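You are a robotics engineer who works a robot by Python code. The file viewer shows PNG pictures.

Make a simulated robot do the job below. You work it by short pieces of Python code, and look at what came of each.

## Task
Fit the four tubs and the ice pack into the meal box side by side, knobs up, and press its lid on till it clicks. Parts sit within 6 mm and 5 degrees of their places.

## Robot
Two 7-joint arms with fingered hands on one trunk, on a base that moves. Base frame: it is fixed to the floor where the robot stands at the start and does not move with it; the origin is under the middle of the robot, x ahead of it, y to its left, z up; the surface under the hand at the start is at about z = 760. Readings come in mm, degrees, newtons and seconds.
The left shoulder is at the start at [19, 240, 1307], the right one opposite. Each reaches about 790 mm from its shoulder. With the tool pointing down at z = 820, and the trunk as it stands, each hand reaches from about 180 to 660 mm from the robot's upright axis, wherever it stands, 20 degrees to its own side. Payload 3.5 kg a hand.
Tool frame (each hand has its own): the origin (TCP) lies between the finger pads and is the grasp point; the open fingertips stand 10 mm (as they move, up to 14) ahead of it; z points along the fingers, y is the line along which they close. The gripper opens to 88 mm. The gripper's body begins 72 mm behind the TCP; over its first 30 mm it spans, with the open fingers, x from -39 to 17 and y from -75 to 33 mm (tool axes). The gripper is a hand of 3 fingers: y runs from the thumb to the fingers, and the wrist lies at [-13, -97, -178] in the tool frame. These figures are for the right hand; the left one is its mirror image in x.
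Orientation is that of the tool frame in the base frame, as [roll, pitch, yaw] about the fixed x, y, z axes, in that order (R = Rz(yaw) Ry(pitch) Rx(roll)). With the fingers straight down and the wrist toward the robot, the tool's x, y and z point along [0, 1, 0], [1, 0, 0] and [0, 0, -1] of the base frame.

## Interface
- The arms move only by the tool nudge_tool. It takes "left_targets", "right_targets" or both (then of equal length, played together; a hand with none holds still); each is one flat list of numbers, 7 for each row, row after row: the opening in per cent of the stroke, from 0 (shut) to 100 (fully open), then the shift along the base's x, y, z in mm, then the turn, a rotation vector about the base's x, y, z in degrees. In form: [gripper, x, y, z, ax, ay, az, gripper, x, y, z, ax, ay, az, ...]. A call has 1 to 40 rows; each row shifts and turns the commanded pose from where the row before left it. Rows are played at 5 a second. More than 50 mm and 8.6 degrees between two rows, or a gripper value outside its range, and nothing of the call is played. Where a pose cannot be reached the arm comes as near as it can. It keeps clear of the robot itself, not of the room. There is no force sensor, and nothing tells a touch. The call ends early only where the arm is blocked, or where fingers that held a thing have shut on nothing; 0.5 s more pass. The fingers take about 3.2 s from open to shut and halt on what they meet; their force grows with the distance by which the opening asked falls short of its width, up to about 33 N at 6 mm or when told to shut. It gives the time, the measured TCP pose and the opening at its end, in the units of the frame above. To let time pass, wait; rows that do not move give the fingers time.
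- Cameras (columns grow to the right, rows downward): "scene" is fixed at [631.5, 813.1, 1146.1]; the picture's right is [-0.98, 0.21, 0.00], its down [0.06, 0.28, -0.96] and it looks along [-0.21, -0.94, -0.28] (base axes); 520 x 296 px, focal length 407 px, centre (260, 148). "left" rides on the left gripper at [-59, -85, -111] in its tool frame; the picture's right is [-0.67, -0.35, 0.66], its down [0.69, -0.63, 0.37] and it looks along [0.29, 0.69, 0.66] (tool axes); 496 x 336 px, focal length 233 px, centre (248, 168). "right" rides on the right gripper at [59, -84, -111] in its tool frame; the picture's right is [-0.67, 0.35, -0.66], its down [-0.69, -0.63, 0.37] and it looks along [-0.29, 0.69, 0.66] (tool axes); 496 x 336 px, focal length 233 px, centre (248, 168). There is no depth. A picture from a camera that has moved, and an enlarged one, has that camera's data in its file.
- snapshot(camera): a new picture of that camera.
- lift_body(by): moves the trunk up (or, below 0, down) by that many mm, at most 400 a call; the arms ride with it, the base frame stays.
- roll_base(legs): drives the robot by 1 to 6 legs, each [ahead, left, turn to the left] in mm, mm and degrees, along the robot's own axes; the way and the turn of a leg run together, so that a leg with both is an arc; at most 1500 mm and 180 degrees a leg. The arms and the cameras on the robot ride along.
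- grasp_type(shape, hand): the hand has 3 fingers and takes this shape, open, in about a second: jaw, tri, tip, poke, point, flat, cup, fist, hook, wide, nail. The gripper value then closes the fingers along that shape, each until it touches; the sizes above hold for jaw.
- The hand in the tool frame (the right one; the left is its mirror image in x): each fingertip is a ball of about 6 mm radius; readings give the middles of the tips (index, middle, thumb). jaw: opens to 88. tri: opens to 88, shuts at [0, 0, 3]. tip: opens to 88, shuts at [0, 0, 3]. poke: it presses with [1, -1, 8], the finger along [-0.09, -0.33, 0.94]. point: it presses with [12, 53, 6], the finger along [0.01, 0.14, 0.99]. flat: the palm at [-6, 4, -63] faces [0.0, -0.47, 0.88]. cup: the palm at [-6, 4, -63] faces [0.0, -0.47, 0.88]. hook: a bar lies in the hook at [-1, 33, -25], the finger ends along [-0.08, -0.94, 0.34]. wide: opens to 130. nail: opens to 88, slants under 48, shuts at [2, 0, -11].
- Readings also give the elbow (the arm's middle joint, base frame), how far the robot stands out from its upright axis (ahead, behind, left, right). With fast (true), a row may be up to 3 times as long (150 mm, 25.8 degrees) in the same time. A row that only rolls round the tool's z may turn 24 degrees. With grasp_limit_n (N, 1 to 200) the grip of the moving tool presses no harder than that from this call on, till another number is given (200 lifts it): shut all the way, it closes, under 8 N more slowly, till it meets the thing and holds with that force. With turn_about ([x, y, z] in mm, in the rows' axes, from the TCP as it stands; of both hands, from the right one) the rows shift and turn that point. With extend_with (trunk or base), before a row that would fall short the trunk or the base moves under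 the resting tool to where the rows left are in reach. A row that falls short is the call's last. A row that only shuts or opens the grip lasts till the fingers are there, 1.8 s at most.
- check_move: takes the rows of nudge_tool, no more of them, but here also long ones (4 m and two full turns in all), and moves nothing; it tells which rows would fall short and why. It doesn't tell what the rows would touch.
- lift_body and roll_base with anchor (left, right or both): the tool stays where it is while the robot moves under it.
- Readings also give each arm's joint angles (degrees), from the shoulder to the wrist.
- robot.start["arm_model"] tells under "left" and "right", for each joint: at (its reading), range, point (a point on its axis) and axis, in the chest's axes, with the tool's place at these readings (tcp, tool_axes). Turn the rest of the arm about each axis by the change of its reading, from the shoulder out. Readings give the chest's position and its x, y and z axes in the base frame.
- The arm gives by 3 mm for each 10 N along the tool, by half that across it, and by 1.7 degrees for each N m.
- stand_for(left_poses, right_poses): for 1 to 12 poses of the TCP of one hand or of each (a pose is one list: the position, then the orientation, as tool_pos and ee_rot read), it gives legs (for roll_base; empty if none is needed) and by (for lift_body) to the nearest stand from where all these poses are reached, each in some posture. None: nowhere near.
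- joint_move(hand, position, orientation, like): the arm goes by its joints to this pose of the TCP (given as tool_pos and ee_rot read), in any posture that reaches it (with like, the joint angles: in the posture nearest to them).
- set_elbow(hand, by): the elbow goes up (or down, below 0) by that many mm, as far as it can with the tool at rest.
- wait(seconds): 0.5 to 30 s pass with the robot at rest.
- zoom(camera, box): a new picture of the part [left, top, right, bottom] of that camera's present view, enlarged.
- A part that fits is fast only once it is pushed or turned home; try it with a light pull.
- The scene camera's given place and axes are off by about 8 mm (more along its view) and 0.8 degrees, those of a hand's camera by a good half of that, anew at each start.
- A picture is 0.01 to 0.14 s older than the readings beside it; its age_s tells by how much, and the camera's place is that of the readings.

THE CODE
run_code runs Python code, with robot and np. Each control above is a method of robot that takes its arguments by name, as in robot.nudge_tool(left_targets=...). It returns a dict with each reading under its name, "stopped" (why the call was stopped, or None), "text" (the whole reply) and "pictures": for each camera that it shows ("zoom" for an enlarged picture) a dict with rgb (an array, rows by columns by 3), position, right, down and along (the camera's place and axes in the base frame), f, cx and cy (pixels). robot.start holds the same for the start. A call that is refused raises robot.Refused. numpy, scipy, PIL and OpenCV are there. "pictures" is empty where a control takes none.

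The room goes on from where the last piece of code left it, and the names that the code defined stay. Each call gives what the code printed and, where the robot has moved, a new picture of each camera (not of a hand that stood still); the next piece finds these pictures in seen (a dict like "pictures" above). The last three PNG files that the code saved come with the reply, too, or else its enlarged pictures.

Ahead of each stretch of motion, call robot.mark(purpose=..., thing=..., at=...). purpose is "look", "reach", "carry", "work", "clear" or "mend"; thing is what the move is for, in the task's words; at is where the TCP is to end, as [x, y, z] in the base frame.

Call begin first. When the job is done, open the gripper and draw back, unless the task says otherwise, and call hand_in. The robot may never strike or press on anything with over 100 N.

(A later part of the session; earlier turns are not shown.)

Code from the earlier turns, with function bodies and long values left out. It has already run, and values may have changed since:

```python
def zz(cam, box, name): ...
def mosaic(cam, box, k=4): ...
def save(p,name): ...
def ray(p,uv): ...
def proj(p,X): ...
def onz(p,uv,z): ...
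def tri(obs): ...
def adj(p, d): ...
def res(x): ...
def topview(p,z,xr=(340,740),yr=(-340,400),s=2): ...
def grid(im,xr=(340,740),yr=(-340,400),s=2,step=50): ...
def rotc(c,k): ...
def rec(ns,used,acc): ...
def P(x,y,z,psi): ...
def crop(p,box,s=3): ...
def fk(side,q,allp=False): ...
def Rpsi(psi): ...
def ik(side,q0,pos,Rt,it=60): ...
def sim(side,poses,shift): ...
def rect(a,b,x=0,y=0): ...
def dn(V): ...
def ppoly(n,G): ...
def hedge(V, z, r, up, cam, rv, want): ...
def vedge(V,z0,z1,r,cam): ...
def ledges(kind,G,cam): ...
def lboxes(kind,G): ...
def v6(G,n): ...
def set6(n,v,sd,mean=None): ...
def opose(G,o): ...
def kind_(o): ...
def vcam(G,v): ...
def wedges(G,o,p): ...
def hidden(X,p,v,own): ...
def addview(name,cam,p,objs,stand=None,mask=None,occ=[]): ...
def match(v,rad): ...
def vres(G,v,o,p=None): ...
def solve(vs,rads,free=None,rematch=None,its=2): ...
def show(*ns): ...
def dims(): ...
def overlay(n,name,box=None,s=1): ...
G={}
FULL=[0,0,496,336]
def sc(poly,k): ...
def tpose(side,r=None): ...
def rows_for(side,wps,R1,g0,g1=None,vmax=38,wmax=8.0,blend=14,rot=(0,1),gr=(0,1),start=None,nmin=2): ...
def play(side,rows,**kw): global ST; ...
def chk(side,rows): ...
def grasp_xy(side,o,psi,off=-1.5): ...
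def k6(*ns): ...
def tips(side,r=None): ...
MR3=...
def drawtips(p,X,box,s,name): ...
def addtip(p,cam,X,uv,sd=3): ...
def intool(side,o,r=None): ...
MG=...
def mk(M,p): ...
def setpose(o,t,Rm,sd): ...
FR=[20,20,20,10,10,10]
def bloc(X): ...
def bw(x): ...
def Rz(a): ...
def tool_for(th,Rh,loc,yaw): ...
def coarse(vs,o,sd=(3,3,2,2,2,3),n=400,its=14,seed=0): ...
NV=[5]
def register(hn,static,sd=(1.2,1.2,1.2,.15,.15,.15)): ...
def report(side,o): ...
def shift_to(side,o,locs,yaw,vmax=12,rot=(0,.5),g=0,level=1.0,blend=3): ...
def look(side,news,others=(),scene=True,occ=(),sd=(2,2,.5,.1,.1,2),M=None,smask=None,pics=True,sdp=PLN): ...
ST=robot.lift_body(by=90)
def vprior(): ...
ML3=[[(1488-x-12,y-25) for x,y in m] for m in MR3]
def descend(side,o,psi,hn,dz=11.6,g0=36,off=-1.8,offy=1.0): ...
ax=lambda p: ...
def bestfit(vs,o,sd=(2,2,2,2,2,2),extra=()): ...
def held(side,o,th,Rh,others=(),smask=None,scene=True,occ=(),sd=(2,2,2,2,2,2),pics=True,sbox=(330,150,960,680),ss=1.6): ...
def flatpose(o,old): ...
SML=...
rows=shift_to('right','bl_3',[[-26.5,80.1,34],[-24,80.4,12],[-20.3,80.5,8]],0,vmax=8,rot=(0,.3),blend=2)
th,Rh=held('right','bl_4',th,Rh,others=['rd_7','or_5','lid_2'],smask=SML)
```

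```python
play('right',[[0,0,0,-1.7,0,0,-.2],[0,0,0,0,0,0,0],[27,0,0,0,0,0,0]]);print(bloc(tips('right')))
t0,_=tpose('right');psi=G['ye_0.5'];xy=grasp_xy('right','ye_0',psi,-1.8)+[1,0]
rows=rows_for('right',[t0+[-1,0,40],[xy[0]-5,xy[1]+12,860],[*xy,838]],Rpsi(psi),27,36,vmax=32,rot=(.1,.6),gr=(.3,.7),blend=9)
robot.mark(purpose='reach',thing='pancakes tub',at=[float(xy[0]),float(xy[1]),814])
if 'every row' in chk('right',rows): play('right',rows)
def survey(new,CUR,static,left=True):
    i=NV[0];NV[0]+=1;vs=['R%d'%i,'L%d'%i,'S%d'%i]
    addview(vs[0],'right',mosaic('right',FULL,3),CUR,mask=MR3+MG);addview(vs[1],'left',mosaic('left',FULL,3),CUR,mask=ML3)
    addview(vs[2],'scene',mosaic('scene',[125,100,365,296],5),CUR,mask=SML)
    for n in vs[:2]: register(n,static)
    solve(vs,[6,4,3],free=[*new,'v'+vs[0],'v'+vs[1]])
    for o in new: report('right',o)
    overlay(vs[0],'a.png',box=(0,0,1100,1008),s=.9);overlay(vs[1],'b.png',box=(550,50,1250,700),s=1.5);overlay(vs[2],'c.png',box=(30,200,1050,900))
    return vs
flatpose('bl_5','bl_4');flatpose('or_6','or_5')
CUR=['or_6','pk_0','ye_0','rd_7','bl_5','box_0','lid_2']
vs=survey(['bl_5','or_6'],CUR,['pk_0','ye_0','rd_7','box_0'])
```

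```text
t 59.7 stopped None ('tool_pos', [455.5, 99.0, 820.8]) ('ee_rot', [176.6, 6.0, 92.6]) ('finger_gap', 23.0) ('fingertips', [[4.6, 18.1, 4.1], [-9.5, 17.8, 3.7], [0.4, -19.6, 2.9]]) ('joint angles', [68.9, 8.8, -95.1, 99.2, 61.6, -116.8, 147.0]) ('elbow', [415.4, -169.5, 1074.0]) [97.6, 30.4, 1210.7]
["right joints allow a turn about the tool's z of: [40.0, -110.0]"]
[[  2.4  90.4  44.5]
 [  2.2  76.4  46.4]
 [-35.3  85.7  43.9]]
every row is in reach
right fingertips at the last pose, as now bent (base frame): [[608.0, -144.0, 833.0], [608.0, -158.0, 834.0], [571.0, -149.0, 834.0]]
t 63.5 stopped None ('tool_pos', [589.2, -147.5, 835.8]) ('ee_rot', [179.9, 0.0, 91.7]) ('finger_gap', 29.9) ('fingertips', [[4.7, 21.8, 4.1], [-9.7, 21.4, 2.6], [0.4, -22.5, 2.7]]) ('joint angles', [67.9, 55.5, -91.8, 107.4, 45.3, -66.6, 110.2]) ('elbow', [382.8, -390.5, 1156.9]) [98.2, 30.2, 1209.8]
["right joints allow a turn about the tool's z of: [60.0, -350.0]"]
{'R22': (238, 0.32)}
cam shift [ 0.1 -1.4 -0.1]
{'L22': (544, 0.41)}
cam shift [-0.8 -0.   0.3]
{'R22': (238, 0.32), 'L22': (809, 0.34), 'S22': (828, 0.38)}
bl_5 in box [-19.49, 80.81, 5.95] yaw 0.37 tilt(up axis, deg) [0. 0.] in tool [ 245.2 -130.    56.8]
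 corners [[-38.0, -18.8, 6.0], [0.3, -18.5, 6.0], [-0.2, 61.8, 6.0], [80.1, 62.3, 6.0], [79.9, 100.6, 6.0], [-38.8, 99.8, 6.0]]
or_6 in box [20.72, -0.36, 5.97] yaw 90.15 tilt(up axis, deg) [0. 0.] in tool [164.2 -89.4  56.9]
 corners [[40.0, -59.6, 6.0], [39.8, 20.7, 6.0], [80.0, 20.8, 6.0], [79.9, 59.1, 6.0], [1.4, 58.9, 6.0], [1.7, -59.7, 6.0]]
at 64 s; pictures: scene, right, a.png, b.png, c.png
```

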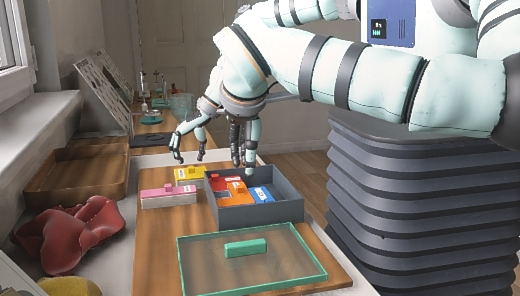

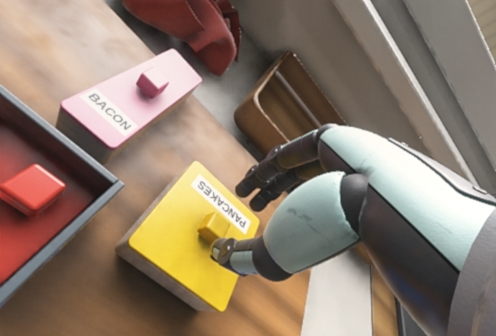

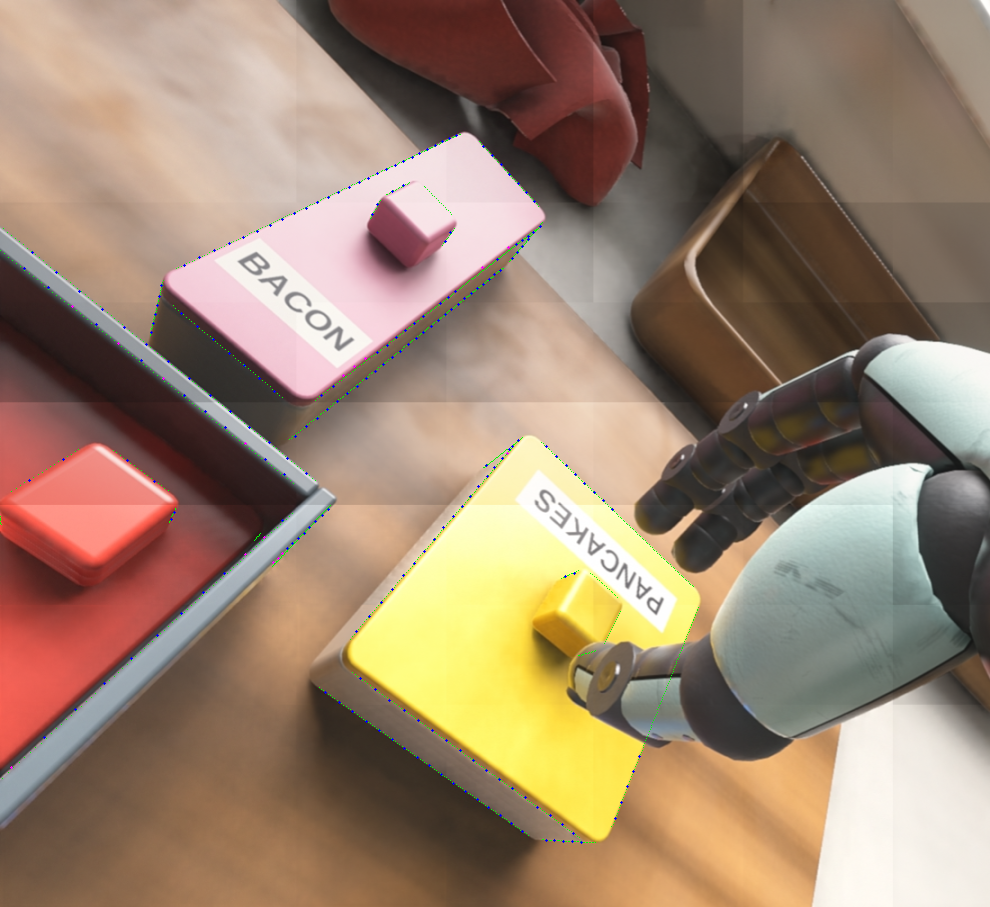

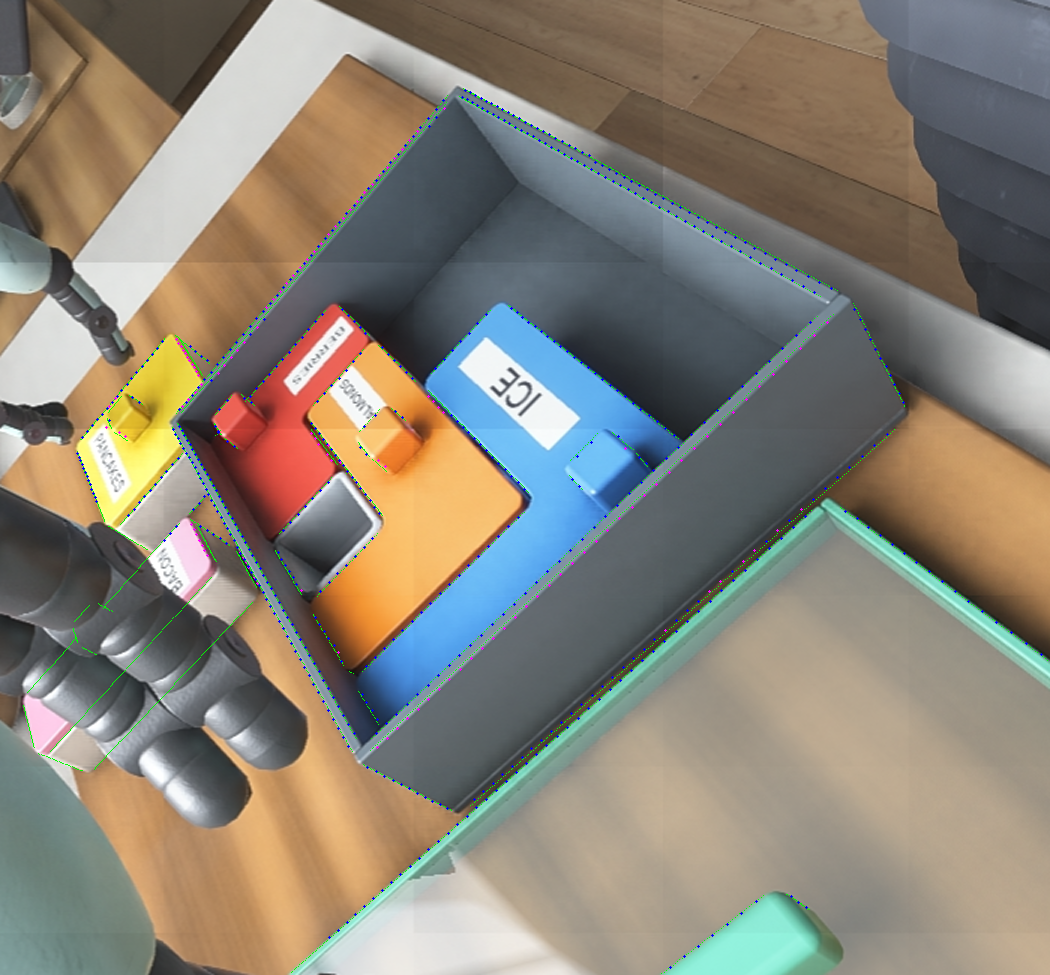

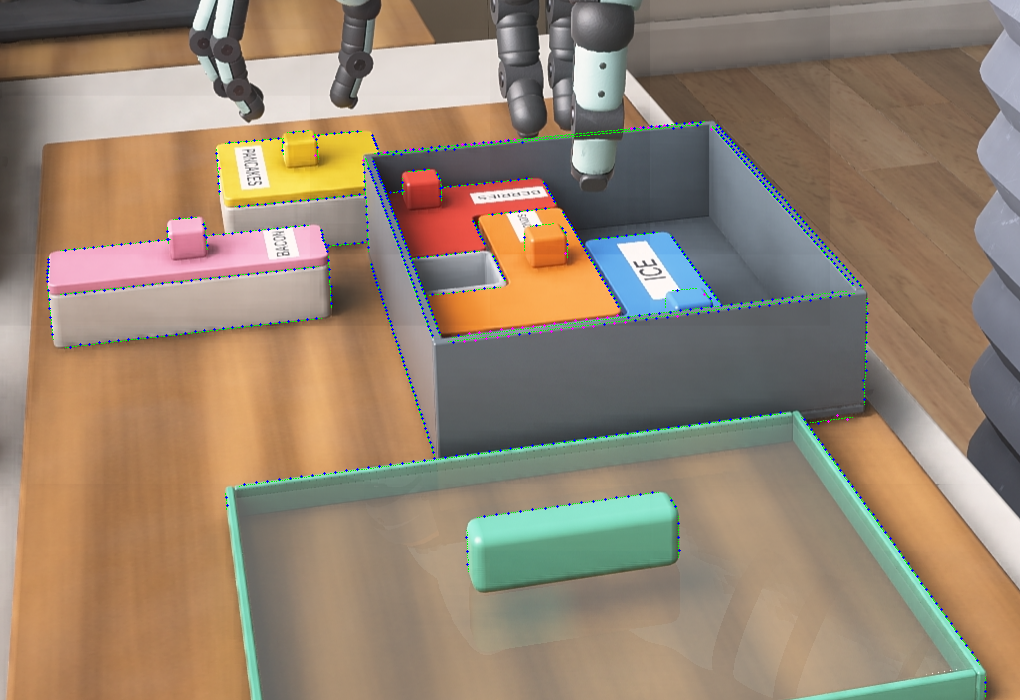

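```python
aim=descend('right','ye_0',G['ye_0.5'],vs[0],dz=11.6)
e=aim-tpose('right')[0];print(e)
if abs(e).max()<2.2:
    play('right',[[0,0,0,0,0,0,0]],grasp_limit_n=12)
    th,Rh=intool('right','ye_0')
    th,Rh=held('right','ye_1',th,Rh,others=['pk_0','rd_7'],smask=SML)
    if 6<ST['right_finger_gap']<17:
        l0=bloc(opose(G,'ye_1')[0])
        rows=shift_to('right','ye_1',[l0+[0,0,60],l0+[-15,10,72],[-34,-60,72],[-38,-58,61]],0,vmax=26,rot=(.1,.6),blend=7)
        robot.mark(purpose='carry',thing='pancakes tub',at=[float(v) for v in bw([-38,-58,47])])
        if 'every row' in chk('right',rows):
            play('right',rows)
            th,Rh=held('right','ye_2',th,Rh,others=['rd_7','or_6','bl_5','lid_2'],smask=SML)
```

```text
seen tcp [ 589.3 -148.9  835.7] aim [ 589.9 -147.2] 813.8580304656019
t 65.0 stopped None ('tool_pos', [591.2, -147.2, 814.9]) ('ee_rot', [180.0, 0.0, 91.2]) ('finger_gap', 26.4) ('fingertips', [[5.0, 19.1, 3.4], [-8.7, 18.5, 3.0], [0.0, -20.2, 3.7]]) ('joint angles', [65.4, 53.0, -91.8, 103.8, 42.6, -65.2, 110.5]) ('elbow', [385.3, -386.4, 1137.6]) [98.2, 30.2, 1209.8]
["right joints allow a turn about the tool's z of: [60.0, -340.0]"]
[-1.7 -2.3 42.1] [[ 21.5   6.6  38.7]
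 [ 20.8  -7.1  39.1]
 [-17.9   1.9  38.4]]
[-1.3  0.  -1. ]
t 66.5 stopped None ('tool_pos', [591.2, -147.4, 814.9]) ('ee_rot', [179.9, 0.0, 91.2]) ('finger_gap', 8.7) ('fingertips', [[5.9, 9.2, 3.2], [-8.7, 9.7, 2.0], [-1.4, -14.0, 3.2]]) ('joint angles', [65.4, 53.0, -91.8, 103.8, 42.5, -65.3, 110.5]) ('elbow', [385.3, -386.4, 1137.6]) [98.2, 30.2, 1209.8]
["right joints allow a turn about the tool's z of: [60.0, -340.0]"]
{'R23': (163, 0.41)}
cam shift [ 1.  -0.  -0.7]
scores [150.7, 100.5, 97.7, 97.4]
{'R23': (254, 0.29), 'S23': (73, 0.31)}
ye_1 in box [108.34, -166.59, -0.13] yaw 2.27 tilt(up axis, deg) [ 0.  -0.3] in tool [-1.6 -2.9 42.3]
 corners [[70.7, -207.3, -0.3], [149.1, -204.2, -0.3], [146.0, -125.8, 0.0], [67.6, -128.9, 0.1]]
every row is in reach
right fingertips at the last pose, as now bent (base frame): [[449.0, -37.0, 873.0], [450.0, -52.0, 874.0], [426.0, -44.0, 873.0]]
t 69.4 stopped None ('tool_pos', [439.5, -43.6, 876.8]) ('ee_rot', [179.9, 0.3, 89.1]) ('finger_gap', 8.8) ('fingertips', [[5.9, 9.2, 3.2], [-10.3, 9.5, 3.6], [0.0, -13.3, 2.6]]) ('joint angles', [68.7, 39.9, -93.6, 132.4, 62.0, -116.2, 151.9]) ('elbow', [413.6, -325.0, 1120.9]) [98.1, 30.6, 1209.7]
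["right joints allow a turn about the tool's z of: [10.0, -210.0]"]
{'R24': (428, 0.44)}
cam shift [-1. -0. -1.]
scores [142.9, 142.9, 95.4, 95.5]
{'R24': (518, 0.33), 'S24': (61, 0.11)}
ye_2 in box [-39.48, -58.01, 62.65] yaw -1.0 tilt(up axis, deg) [0.4 1.4] in tool [-1.9 -2.6 41.4]
 corners [[-79.4, -96.5, 63.9], [-0.9, -97.9, 63.3], [0.4, -19.5, 61.4], [-78.0, -18.1, 62.0]]
at 69 s; pictures: scene, right, a.png, b.png
```

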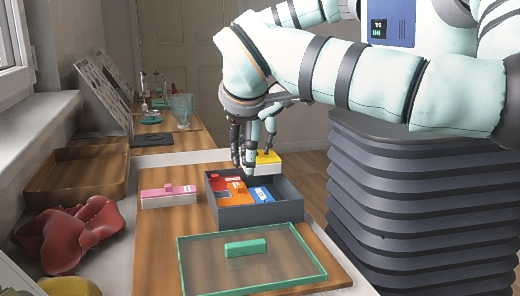

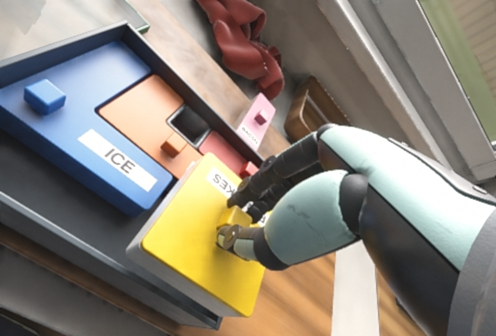

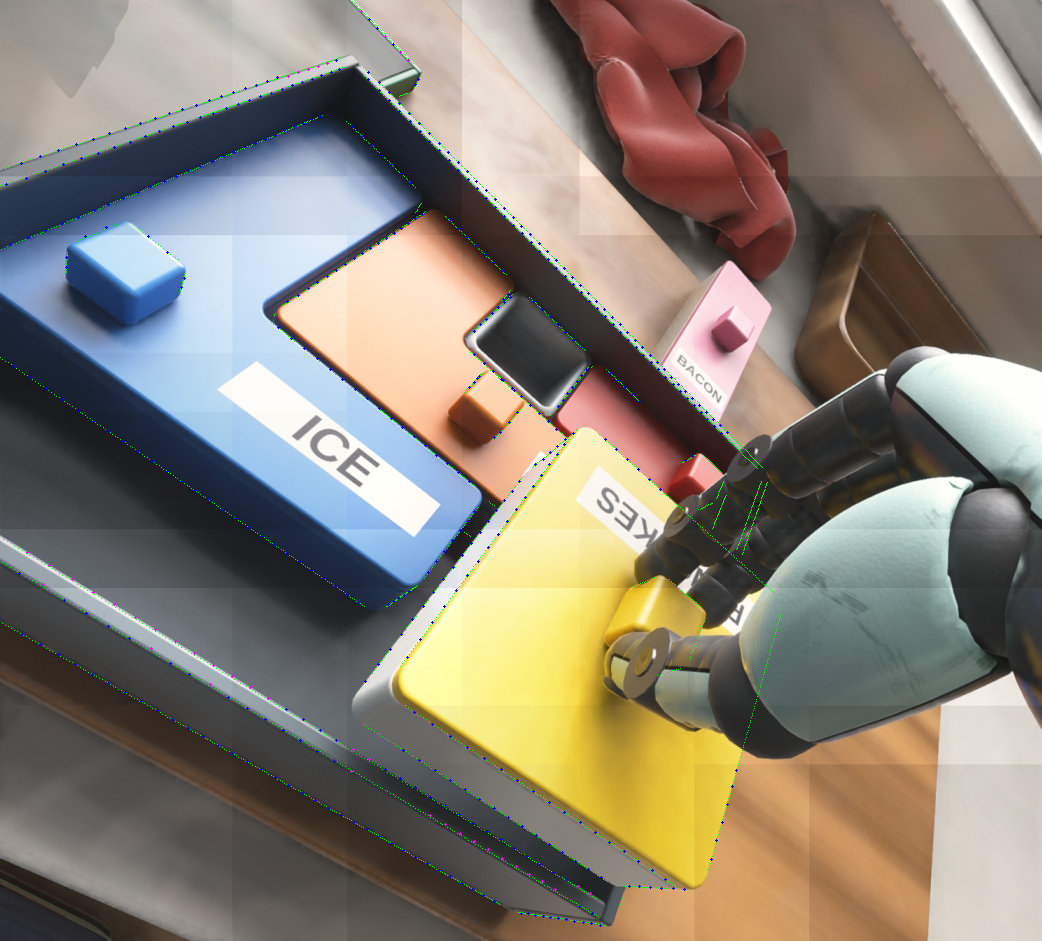

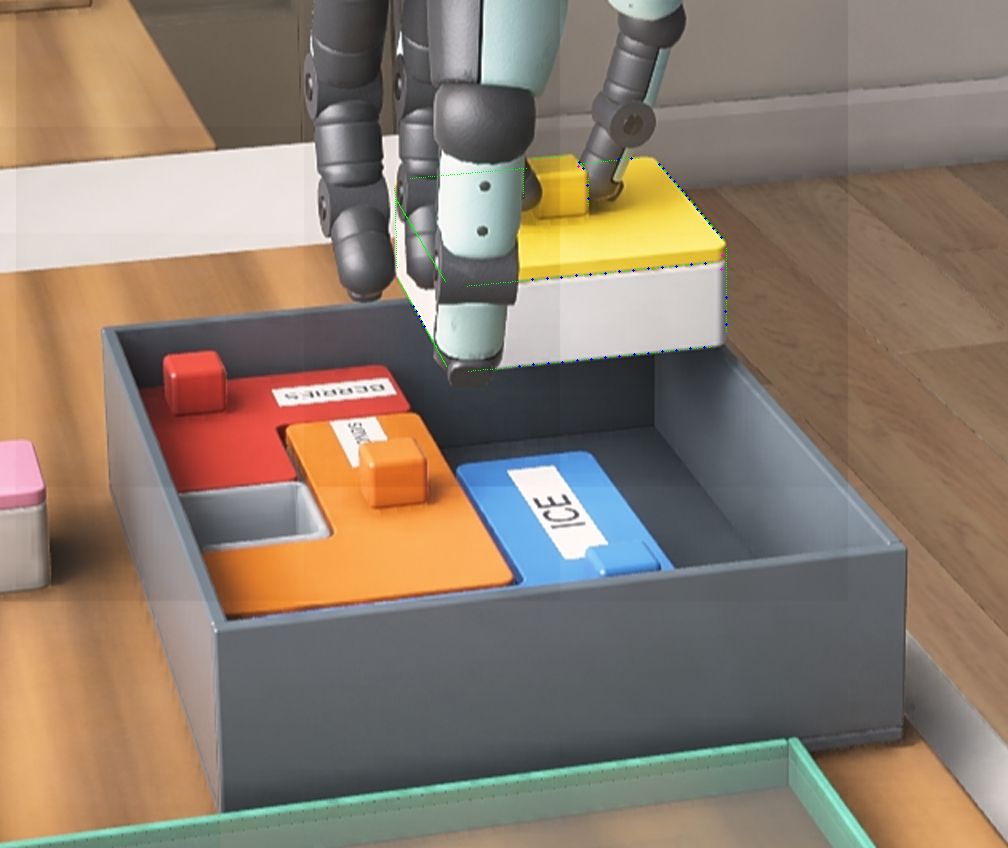

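```python
rows=shift_to('right','ye_2',[[-38.8,-58.5,56],[-38.9,-58.8,50],[-39.9,-60.2,40]],0,vmax=8,rot=(0,.3),blend=2)
play('right',rows)
th,Rh=held('right','ye_3',th,Rh,others=['rd_7','or_6','bl_5','pk_0'],smask=SML)
```

```text
t 70.8 stopped None ('tool_pos', [438.1, -45.9, 853.2]) ('ee_rot', [179.7, -1.0, 89.9]) ('finger_gap', 8.8) ('fingertips', [[5.9, 9.2, 3.2], [-9.0, 10.4, 2.7], [0.0, -13.3, 2.6]]) ('joint angles', [66.2, 40.4, -96.4, 130.4, 54.0, -110.5, 149.3]) ('elbow', [410.0, -330.5, 1110.6]) [96.7, 30.8, 1208.7]
["right joints allow a turn about the tool's z of: [20.0, -240.0]"]
{'R25': (499, 0.34)}
cam shift [ 0.7  0.  -0.5]
scores [141.1, 105.9, 106.1, 105.9]
{'R25': (571, 0.32), 'S25': (81, 0.13)}
ye_3 in box [-41.03, -60.34, 39.36] yaw -0.24 tilt(up axis, deg) [0.1 0.3] in tool [-2.9 -2.8 41. ]
 corners [[-80.4, -99.4, 39.7], [-2.0, -99.7, 39.5], [-1.6, -21.3, 39.0], [-80.1, -20.9, 39.2]]
at 71 s; pictures: scene, right, a.png, b.png
```

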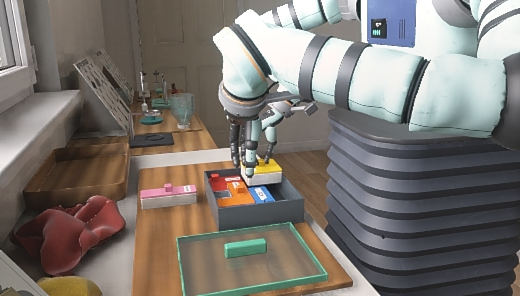

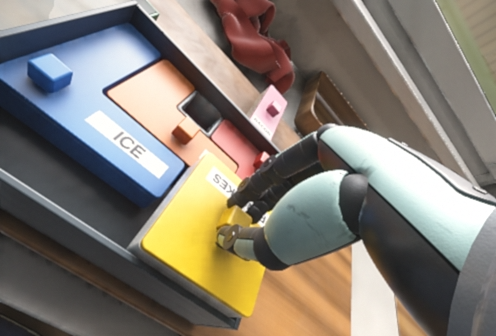

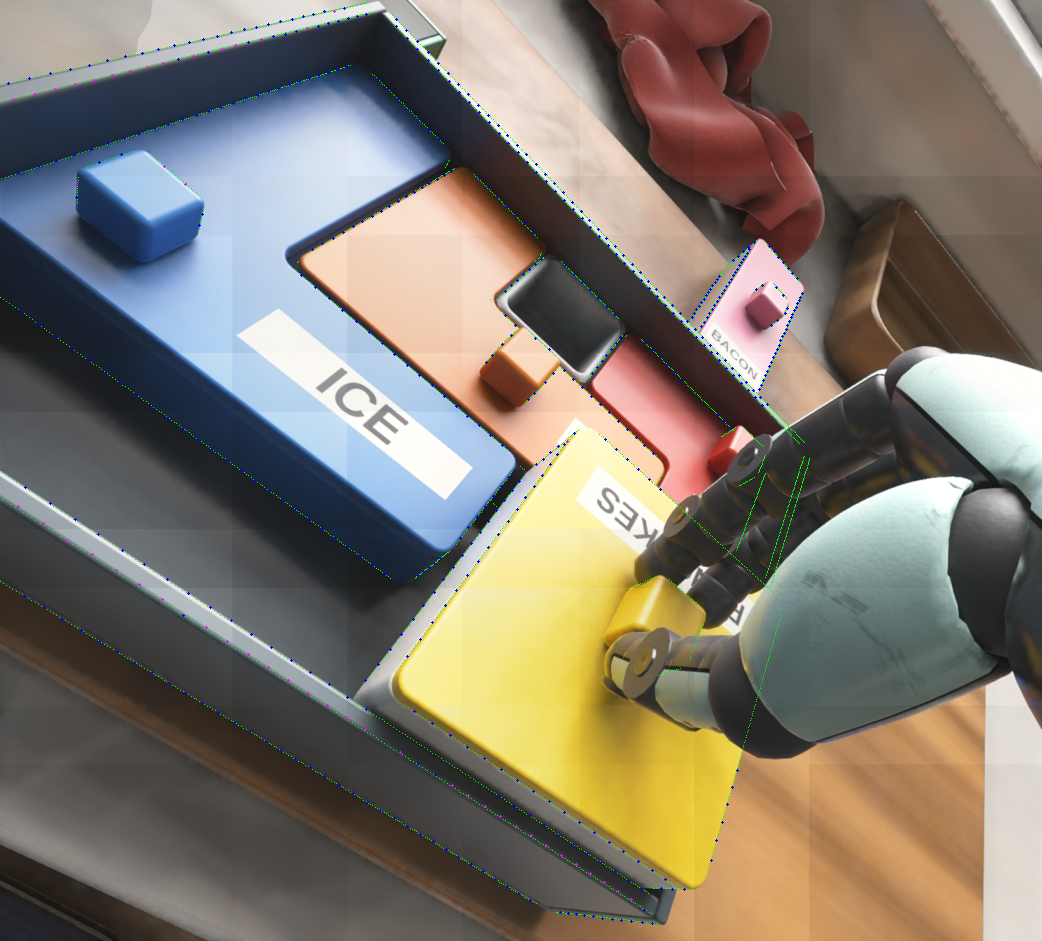

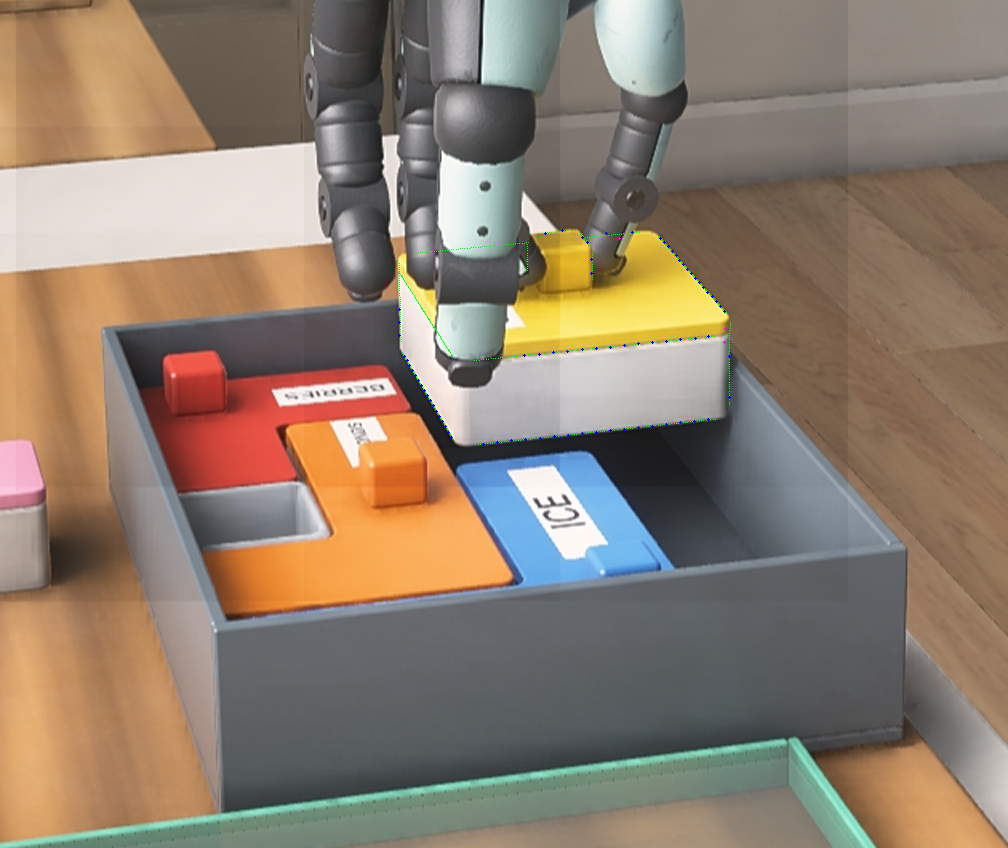

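```python
rows=shift_to('right','ye_3',[[-40.2,-60.4,33],[-40.2,-61,7.2]],0,vmax=9,rot=(0,.3),blend=2)
play('right',rows)
th,Rh=held('right','ye_4',th,Rh,others=['rd_7','or_6','bl_5','pk_0'],smask=SML)
```

```text
t 72.5 stopped None ('tool_pos', [439.0, -46.6, 822.3]) ('ee_rot', [179.6, -1.5, 90.4]) ('finger_gap', 9.3) ('fingertips', [[5.9, 9.2, 3.2], [-9.0, 10.4, 2.7], [0.0, -13.3, 2.6]]) ('joint angles', [63.8, 39.2, -99.3, 125.7, 46.9, -104.7, 147.2]) ('elbow', [403.8, -329.1, 1097.2]) [96.6, 30.8, 1208.7]
["right joints allow a turn about the tool's z of: [60.0, -260.0]"]
{'R26': (424, 0.43)}
cam shift [ 0.5 -0.  -0.3]
scores [66.0, 66.9, 62.1, 62.1]
{'R26': (461, 0.4), 'S26': (49, 0.31)}
ye_4 in box [-38.87, -60.31, 7.72] yaw 1.48 tilt(up axis, deg) [ 0.4 -0.3] in tool [-2.4 -1.7 41.7]
 corners [[-77.1, -100.5, 7.8], [1.4, -98.5, 7.2], [-0.7, -20.1, 7.6], [-79.1, -22.1, 8.2]]
at 72 s; pictures: scene, right, a.png, b.png
```

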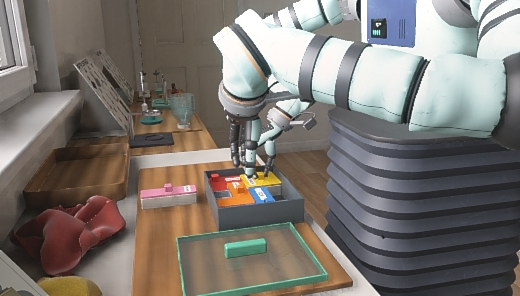

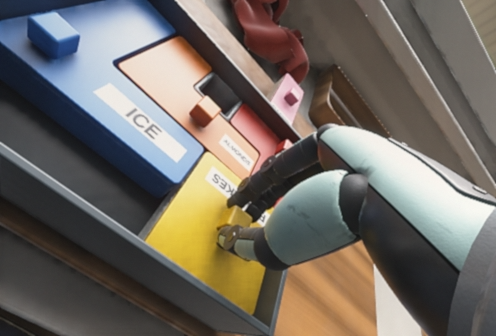

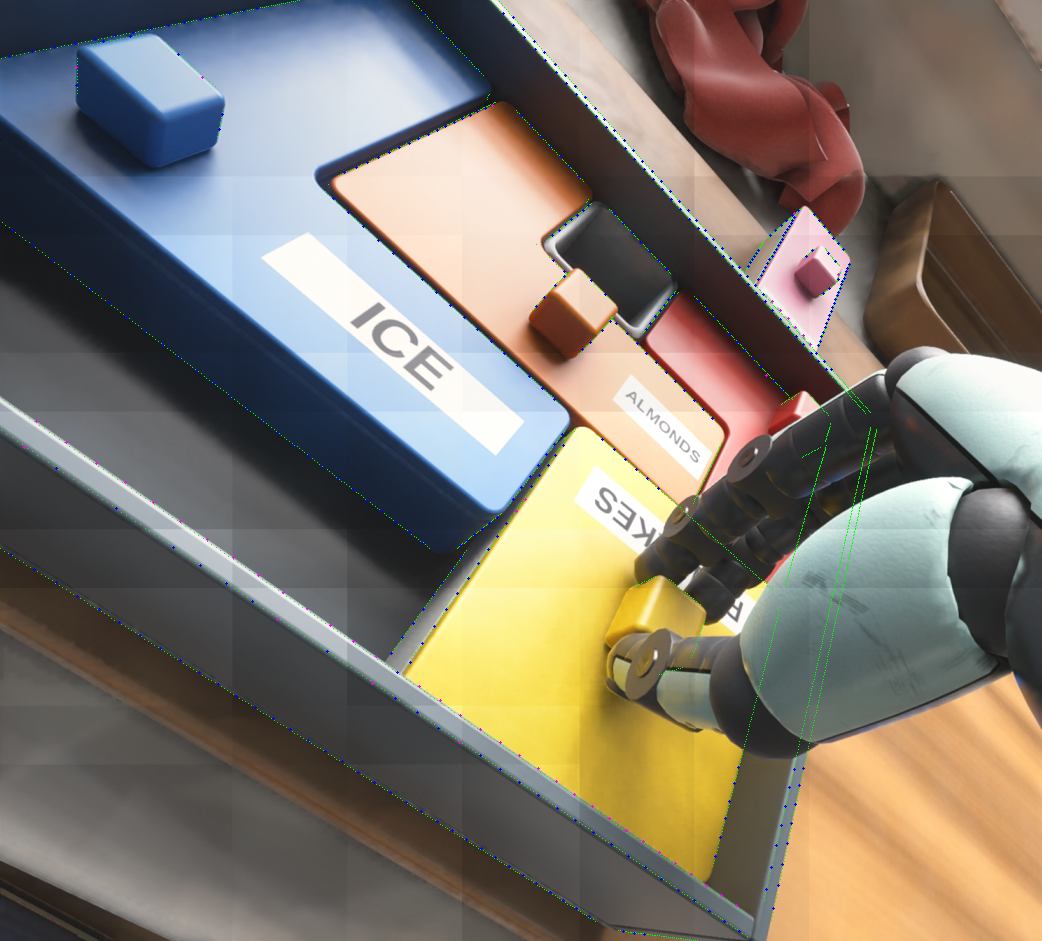

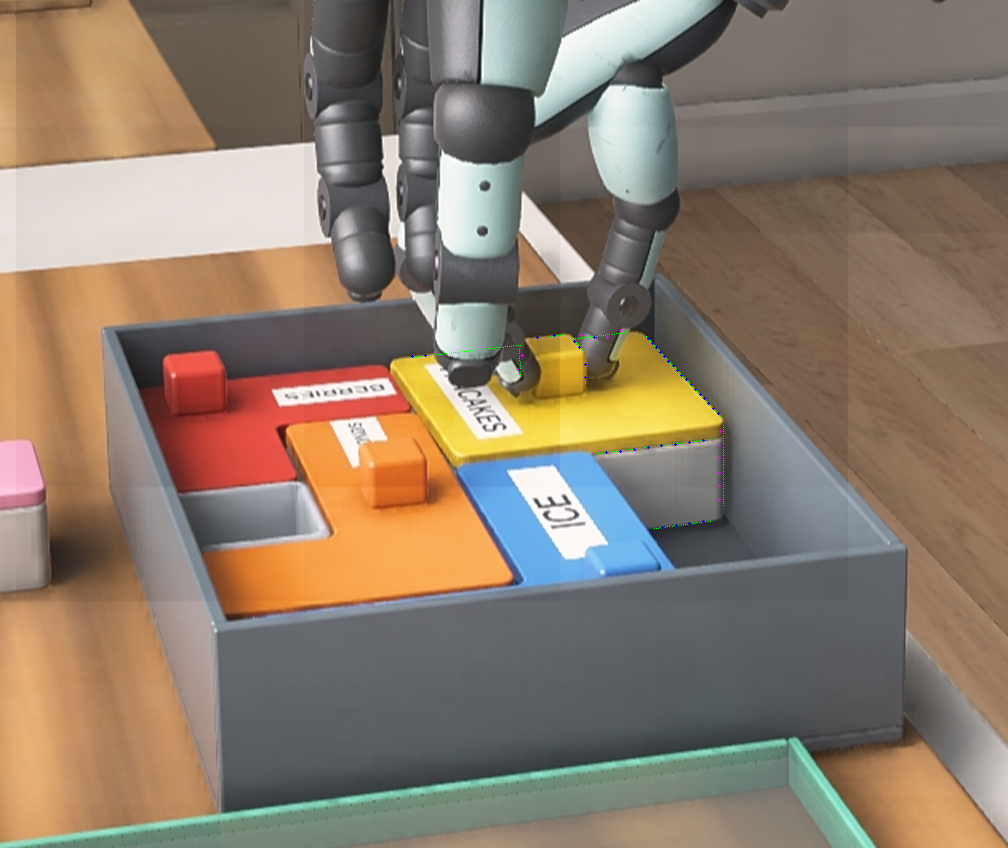

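```python
play('right',[[0,-.3,-.4,-1.3,0,0,-.8],[0,0,0,0,0,0,0],[26,0,0,0,0,0,0]]);print(bloc(tips('right')))
t0,_=tpose('right');psi=G['pk_0.5'];xy=grasp_xy('right','pk_0',psi,-1.8)+[1,0]
rows=rows_for('right',[t0+[0,0,38],[xy[0]-12,xy[1],860],[*xy,838]],Rpsi(psi),26,36,vmax=32,rot=(.1,.6),gr=(.3,.7),blend=9)
robot.mark(purpose='reach',thing='bacon tub',at=[float(xy[0]),float(xy[1]),814])
if 'every row' in chk('right',rows): play('right',rows)
flatpose('ye_5','ye_4');flatpose('bl_6','bl_5')
CUR=['or_6','pk_0','ye_5','rd_7','bl_6','box_0','lid_2']
vs=survey(['ye_5','bl_6'],CUR,['pk_0','or_6','rd_7','box_0'])
```

```text
t 74.0 stopped None ('tool_pos', [440.4, -46.9, 821.0]) ('ee_rot', [179.2, -1.2, 89.7]) ('finger_gap', 22.4) ('fingertips', [[4.9, 16.9, 2.8], [-9.4, 17.0, 2.7], [-0.2, -19.1, 2.6]]) ('joint angles', [63.3, 38.8, -99.2, 125.3, 47.0, -105.9, 148.2]) ('elbow', [399.8, -326.1, 1093.5]) [96.6, 30.8, 1208.7]
["right joints allow a turn about the tool's z of: [60.0, -260.0]"]
[[-18.9 -55.1  45.8]
 [-19.4 -69.4  45.6]
 [-55.1 -58.7  45.4]]
every row is in reach
right fingertips at the last pose, as now bent (base frame): [[661.0, -39.0, 834.0], [662.0, -53.0, 834.0], [625.0, -45.0, 835.0]]
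t 76.8 stopped None ('tool_pos', [644.1, -45.4, 837.1]) ('ee_rot', [-179.9, -0.3, 92.0]) ('finger_gap', 30.3) ('fingertips', [[4.8, 21.7, 3.0], [-10.1, 20.7, 3.2], [-0.3, -21.9, 2.4]]) ('joint angles', [74.1, 35.6, -91.2, 87.5, 54.0, -67.6, 107.3]) ('elbow', [430.4, -294.2, 1140.8]) [97.2, 30.1, 1210.4]
["right joints allow a turn about the tool's z of: [70.0, -40.0]"]
{'R27': (95, 0.43)}
cam shift [ 0.2  0.7 -0.2]
{'L27': (519, 0.52)}
cam shift [-1.1 -0.   0.2]
{'R27': (95, 0.39), 'L27': (803, 0.34), 'S27': (825, 0.41)}
ye_5 in box [-38.11, -61.16, 6.03] yaw 0.67 tilt(up axis, deg) [0. 0.] in tool [   3.5 -205.6   58.7]
 corners [[-76.9, -100.8, 6.0], [1.6, -99.9, 6.0], [0.7, -21.5, 6.0], [-77.8, -22.4, 6.0]]
bl_6 in box [-19.63, 80.57, 6.05] yaw 0.58 tilt(up axis, deg) [0. 0.] in tool [ 145.2 -187.1   59.4]
 corners [[-37.8, -19.1, 6.0], [0.5, -18.7, 6.0], [-0.3, 61.6, 6.0], [80.0, 62.4, 6.0], [79.6, 100.7, 6.0], [-39.0, 99.5, 6.0]]
at 77 s; pictures: scene, right, a.png, b.png, c.png
```

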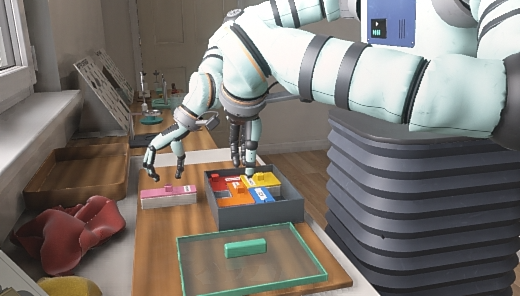

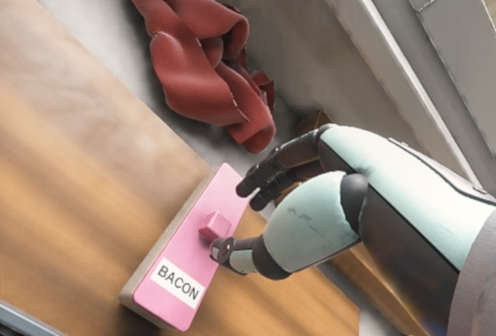

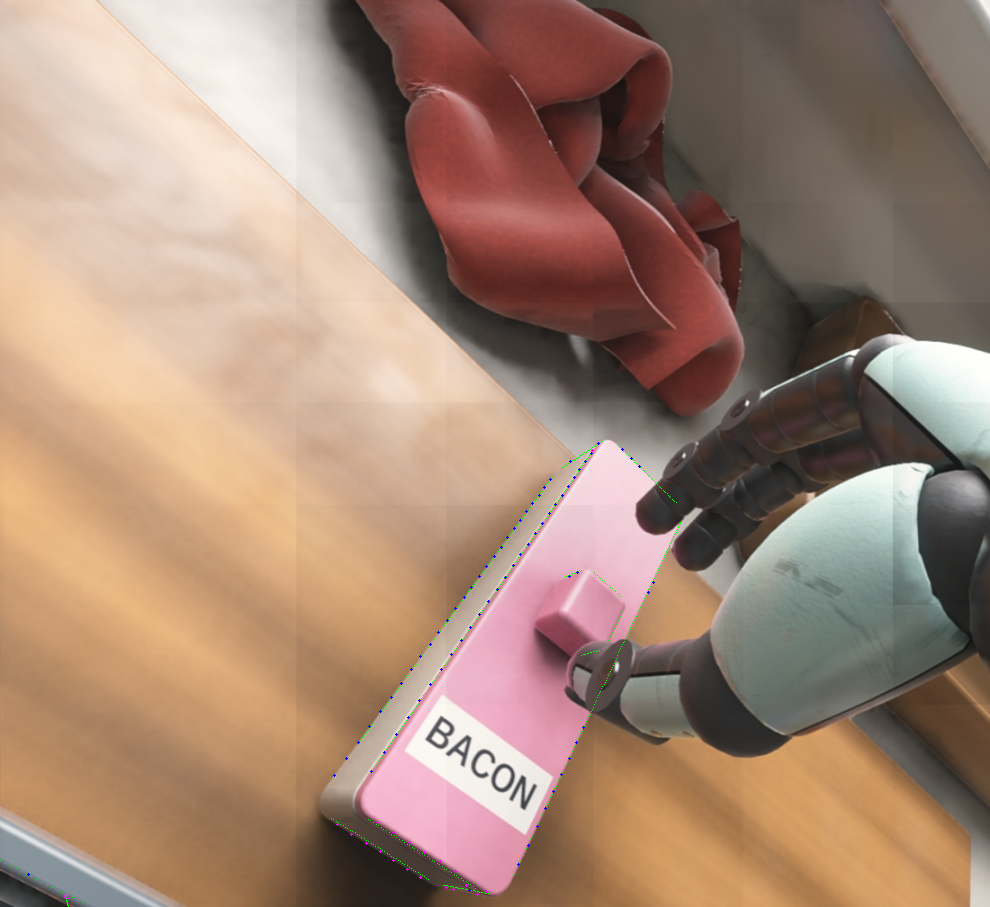

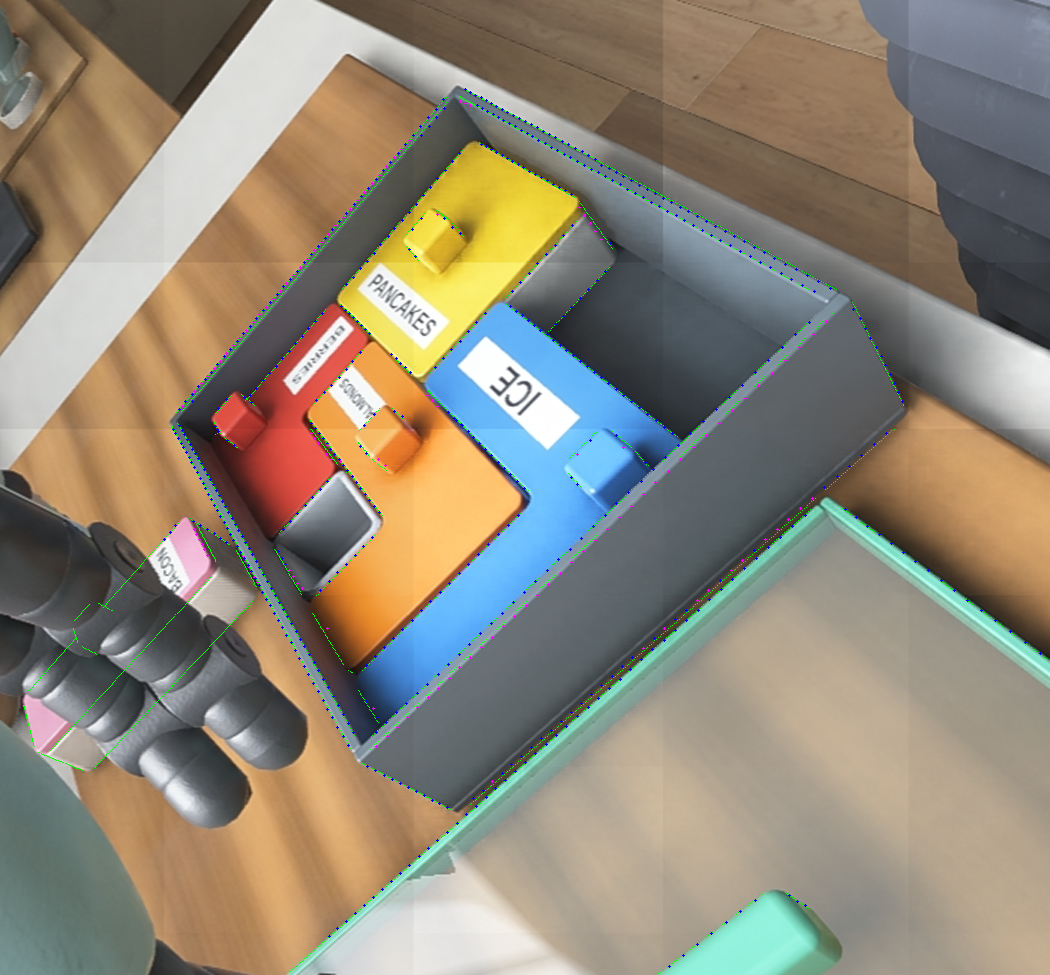

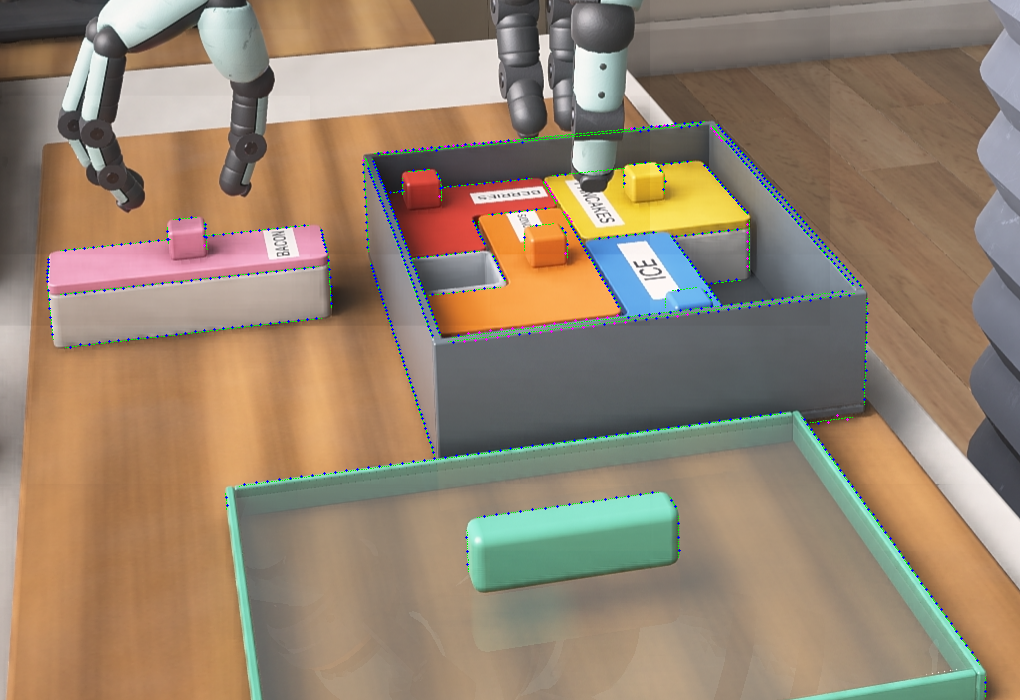

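```python
t0,_=tpose('right');tb=bw([-60,40,47])
t=chk('right',rows_for('right',[[t0[0],t0[1],813],[t0[0],t0[1],886],[tb[0],tb[1],886],tb],Rpsi(92),0,vmax=45,blend=0,rot=(.22,.8)))
if 'every row' in t:
  aim=descend('right','pk_0',G['pk_0.5'],vs[0],dz=11.3)
  e=aim-tpose('right')[0];print(e)
  if abs(e).max()<2.2:
    play('right',[[0,0,0,0,0,0,0]],grasp_limit_n=12)
    th,Rh=intool('right','pk_0')
    i=NV[0];NV[0]+=1
    setpose('pk_1',*opose(G,'pk_0'),FR);p=mosaic('right',[60,90,330,336],4)
    addview('R%d'%i,'right',p,['pk_1'],mask=mk(MG,p));addview('S%d'%i,'scene',mosaic('scene',[125,160,229,220],5),['pk_1'])
    bestfit(['R%d'%i,'S%d'%i],'pk_1',extra=['vR%d'%i]);report('right','pk_1');th,Rh=intool('right','pk_1');overlay('R%d'%i,'a.png')
    if 6<ST['right_finger_gap']<17 and abs(G['pk_1.5']-G['pk_0.5'])<6:
        l0=bloc(opose(G,'pk_1')[0])
        rows=shift_to('right','pk_1',[l0+[0,0,64],l0+[-15,6,74],[-55,37,72],[-59,39,61]],90,vmax=28,rot=(.17,.9),blend=7)
        robot.mark(purpose='carry',thing='bacon tub',at=[float(v) for v in bw([-58,42,47])])
        if 'every row' in chk('right',rows):
            play('right',rows)
            th,Rh=held('right','pk_2',th,Rh,others=['rd_7','or_6','bl_6','ye_5','lid_2'],smask=SML)
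```

```text
every row is in reach
right fingertips at the last pose, as now bent (base frame): [[407.0, 75.0, 817.0], [422.0, 75.0, 817.0], [414.0, 31.0, 817.0]]
seen tcp [644.5 -44.6 836.9] aim [645.  -43.7] 813.5580304656019
t 78.1 stopped None ('tool_pos', [643.2, -44.1, 813.8]) ('ee_rot', [-179.8, -0.3, 92.0]) ('finger_gap', 26.4) ('fingertips', [[5.2, 19.2, 2.8], [-10.3, 20.2, 3.0], [0.6, -18.8, 3.3]]) ('joint angles', [71.7, 33.5, -91.5, 84.0, 51.1, -65.5, 106.9]) ('elbow', [427.4, -287.1, 1125.4]) [97.1, 30.1, 1210.4]
["right joints allow a turn about the tool's z of: [90.0, -40.0]"]
[-1.7  0.9 41. ] [[ 18.4   6.7  38.2]
 [ 19.4  -8.8  37.9]
 [-19.6   2.1  37.8]]
[ 1.8  0.4 -0.2]
t 79.6 stopped None ('tool_pos', [643.4, -44.2, 813.9]) ('ee_rot', [-179.9, -0.3, 92.0]) ('finger_gap', 12.0) ('fingertips', [[4.0, 11.5, 3.6], [-9.1, 10.9, 3.4], [-0.1, -11.0, 1.2]]) ('joint angles', [71.7, 33.5, -91.5, 84.0, 51.1, -65.5, 107.0]) ('elbow', [427.4, -287.1, 1125.4]) [97.2, 30.2, 1210.4]
["right joints allow a turn about the tool's z of: [90.0, -40.0]"]
scores [105.6, 151.1, 151.1, 151.1]
{'R28': (78, 0.23), 'S28': (110, 0.53)}
pk_1 in box [168.34, -64.57, 0.19] yaw -1.79 tilt(up axis, deg) [-0.1 -0.7] in tool [-1.1  1.5 40.9]
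 corners [[108.5, -81.9, -0.1], [227.0, -85.6, -0.0], [228.2, -47.3, 0.5], [109.7, -43.6, 0.4]]
every row is in reach
right fingertips at the last pose, as now bent (base frame): [[409.0, 61.0, 872.0], [422.0, 62.0, 872.0], [415.0, 38.0, 873.0]]
t 83.5 stopped None ('tool_pos', [414.7, 49.5, 875.6]) ('ee_rot', [-180.0, 0.5, -176.2]) ('finger_gap', 12.0) ('fingertips', [[4.7, 11.8, 2.3], [-9.1, 10.9, 3.4], [-0.1, -11.0, 1.2]]) ('joint angles', [91.4, 37.0, -110.4, 116.4, 63.3, -22.6, 27.4]) ('elbow', [447.7, -275.8, 1225.0]) [96.8, 30.4, 1211.0]
["right joints allow a turn about the tool's z of: [100.0, 0.0]"]
{'R29': (236, 0.43)}
cam shift [ 0.1 -0.2 -1.1]
scores [71.6, 181.3, 181.3, 181.3]
{'R29': (331, 0.38), 'S29': (114, 0.28)}
pk_2 in box [-59.07, 38.07, 61.57] yaw 90.4 tilt(up axis, deg) [-0.1  0.3] in tool [ 1.   0.2 41.2]
 corners [[-39.5, -21.1, 61.9], [-40.3, 97.5, 61.2], [-78.6, 97.2, 61.2], [-77.8, -21.4, 61.9]]
at 83 s; pictures: scene, right, a.png, b.png
```

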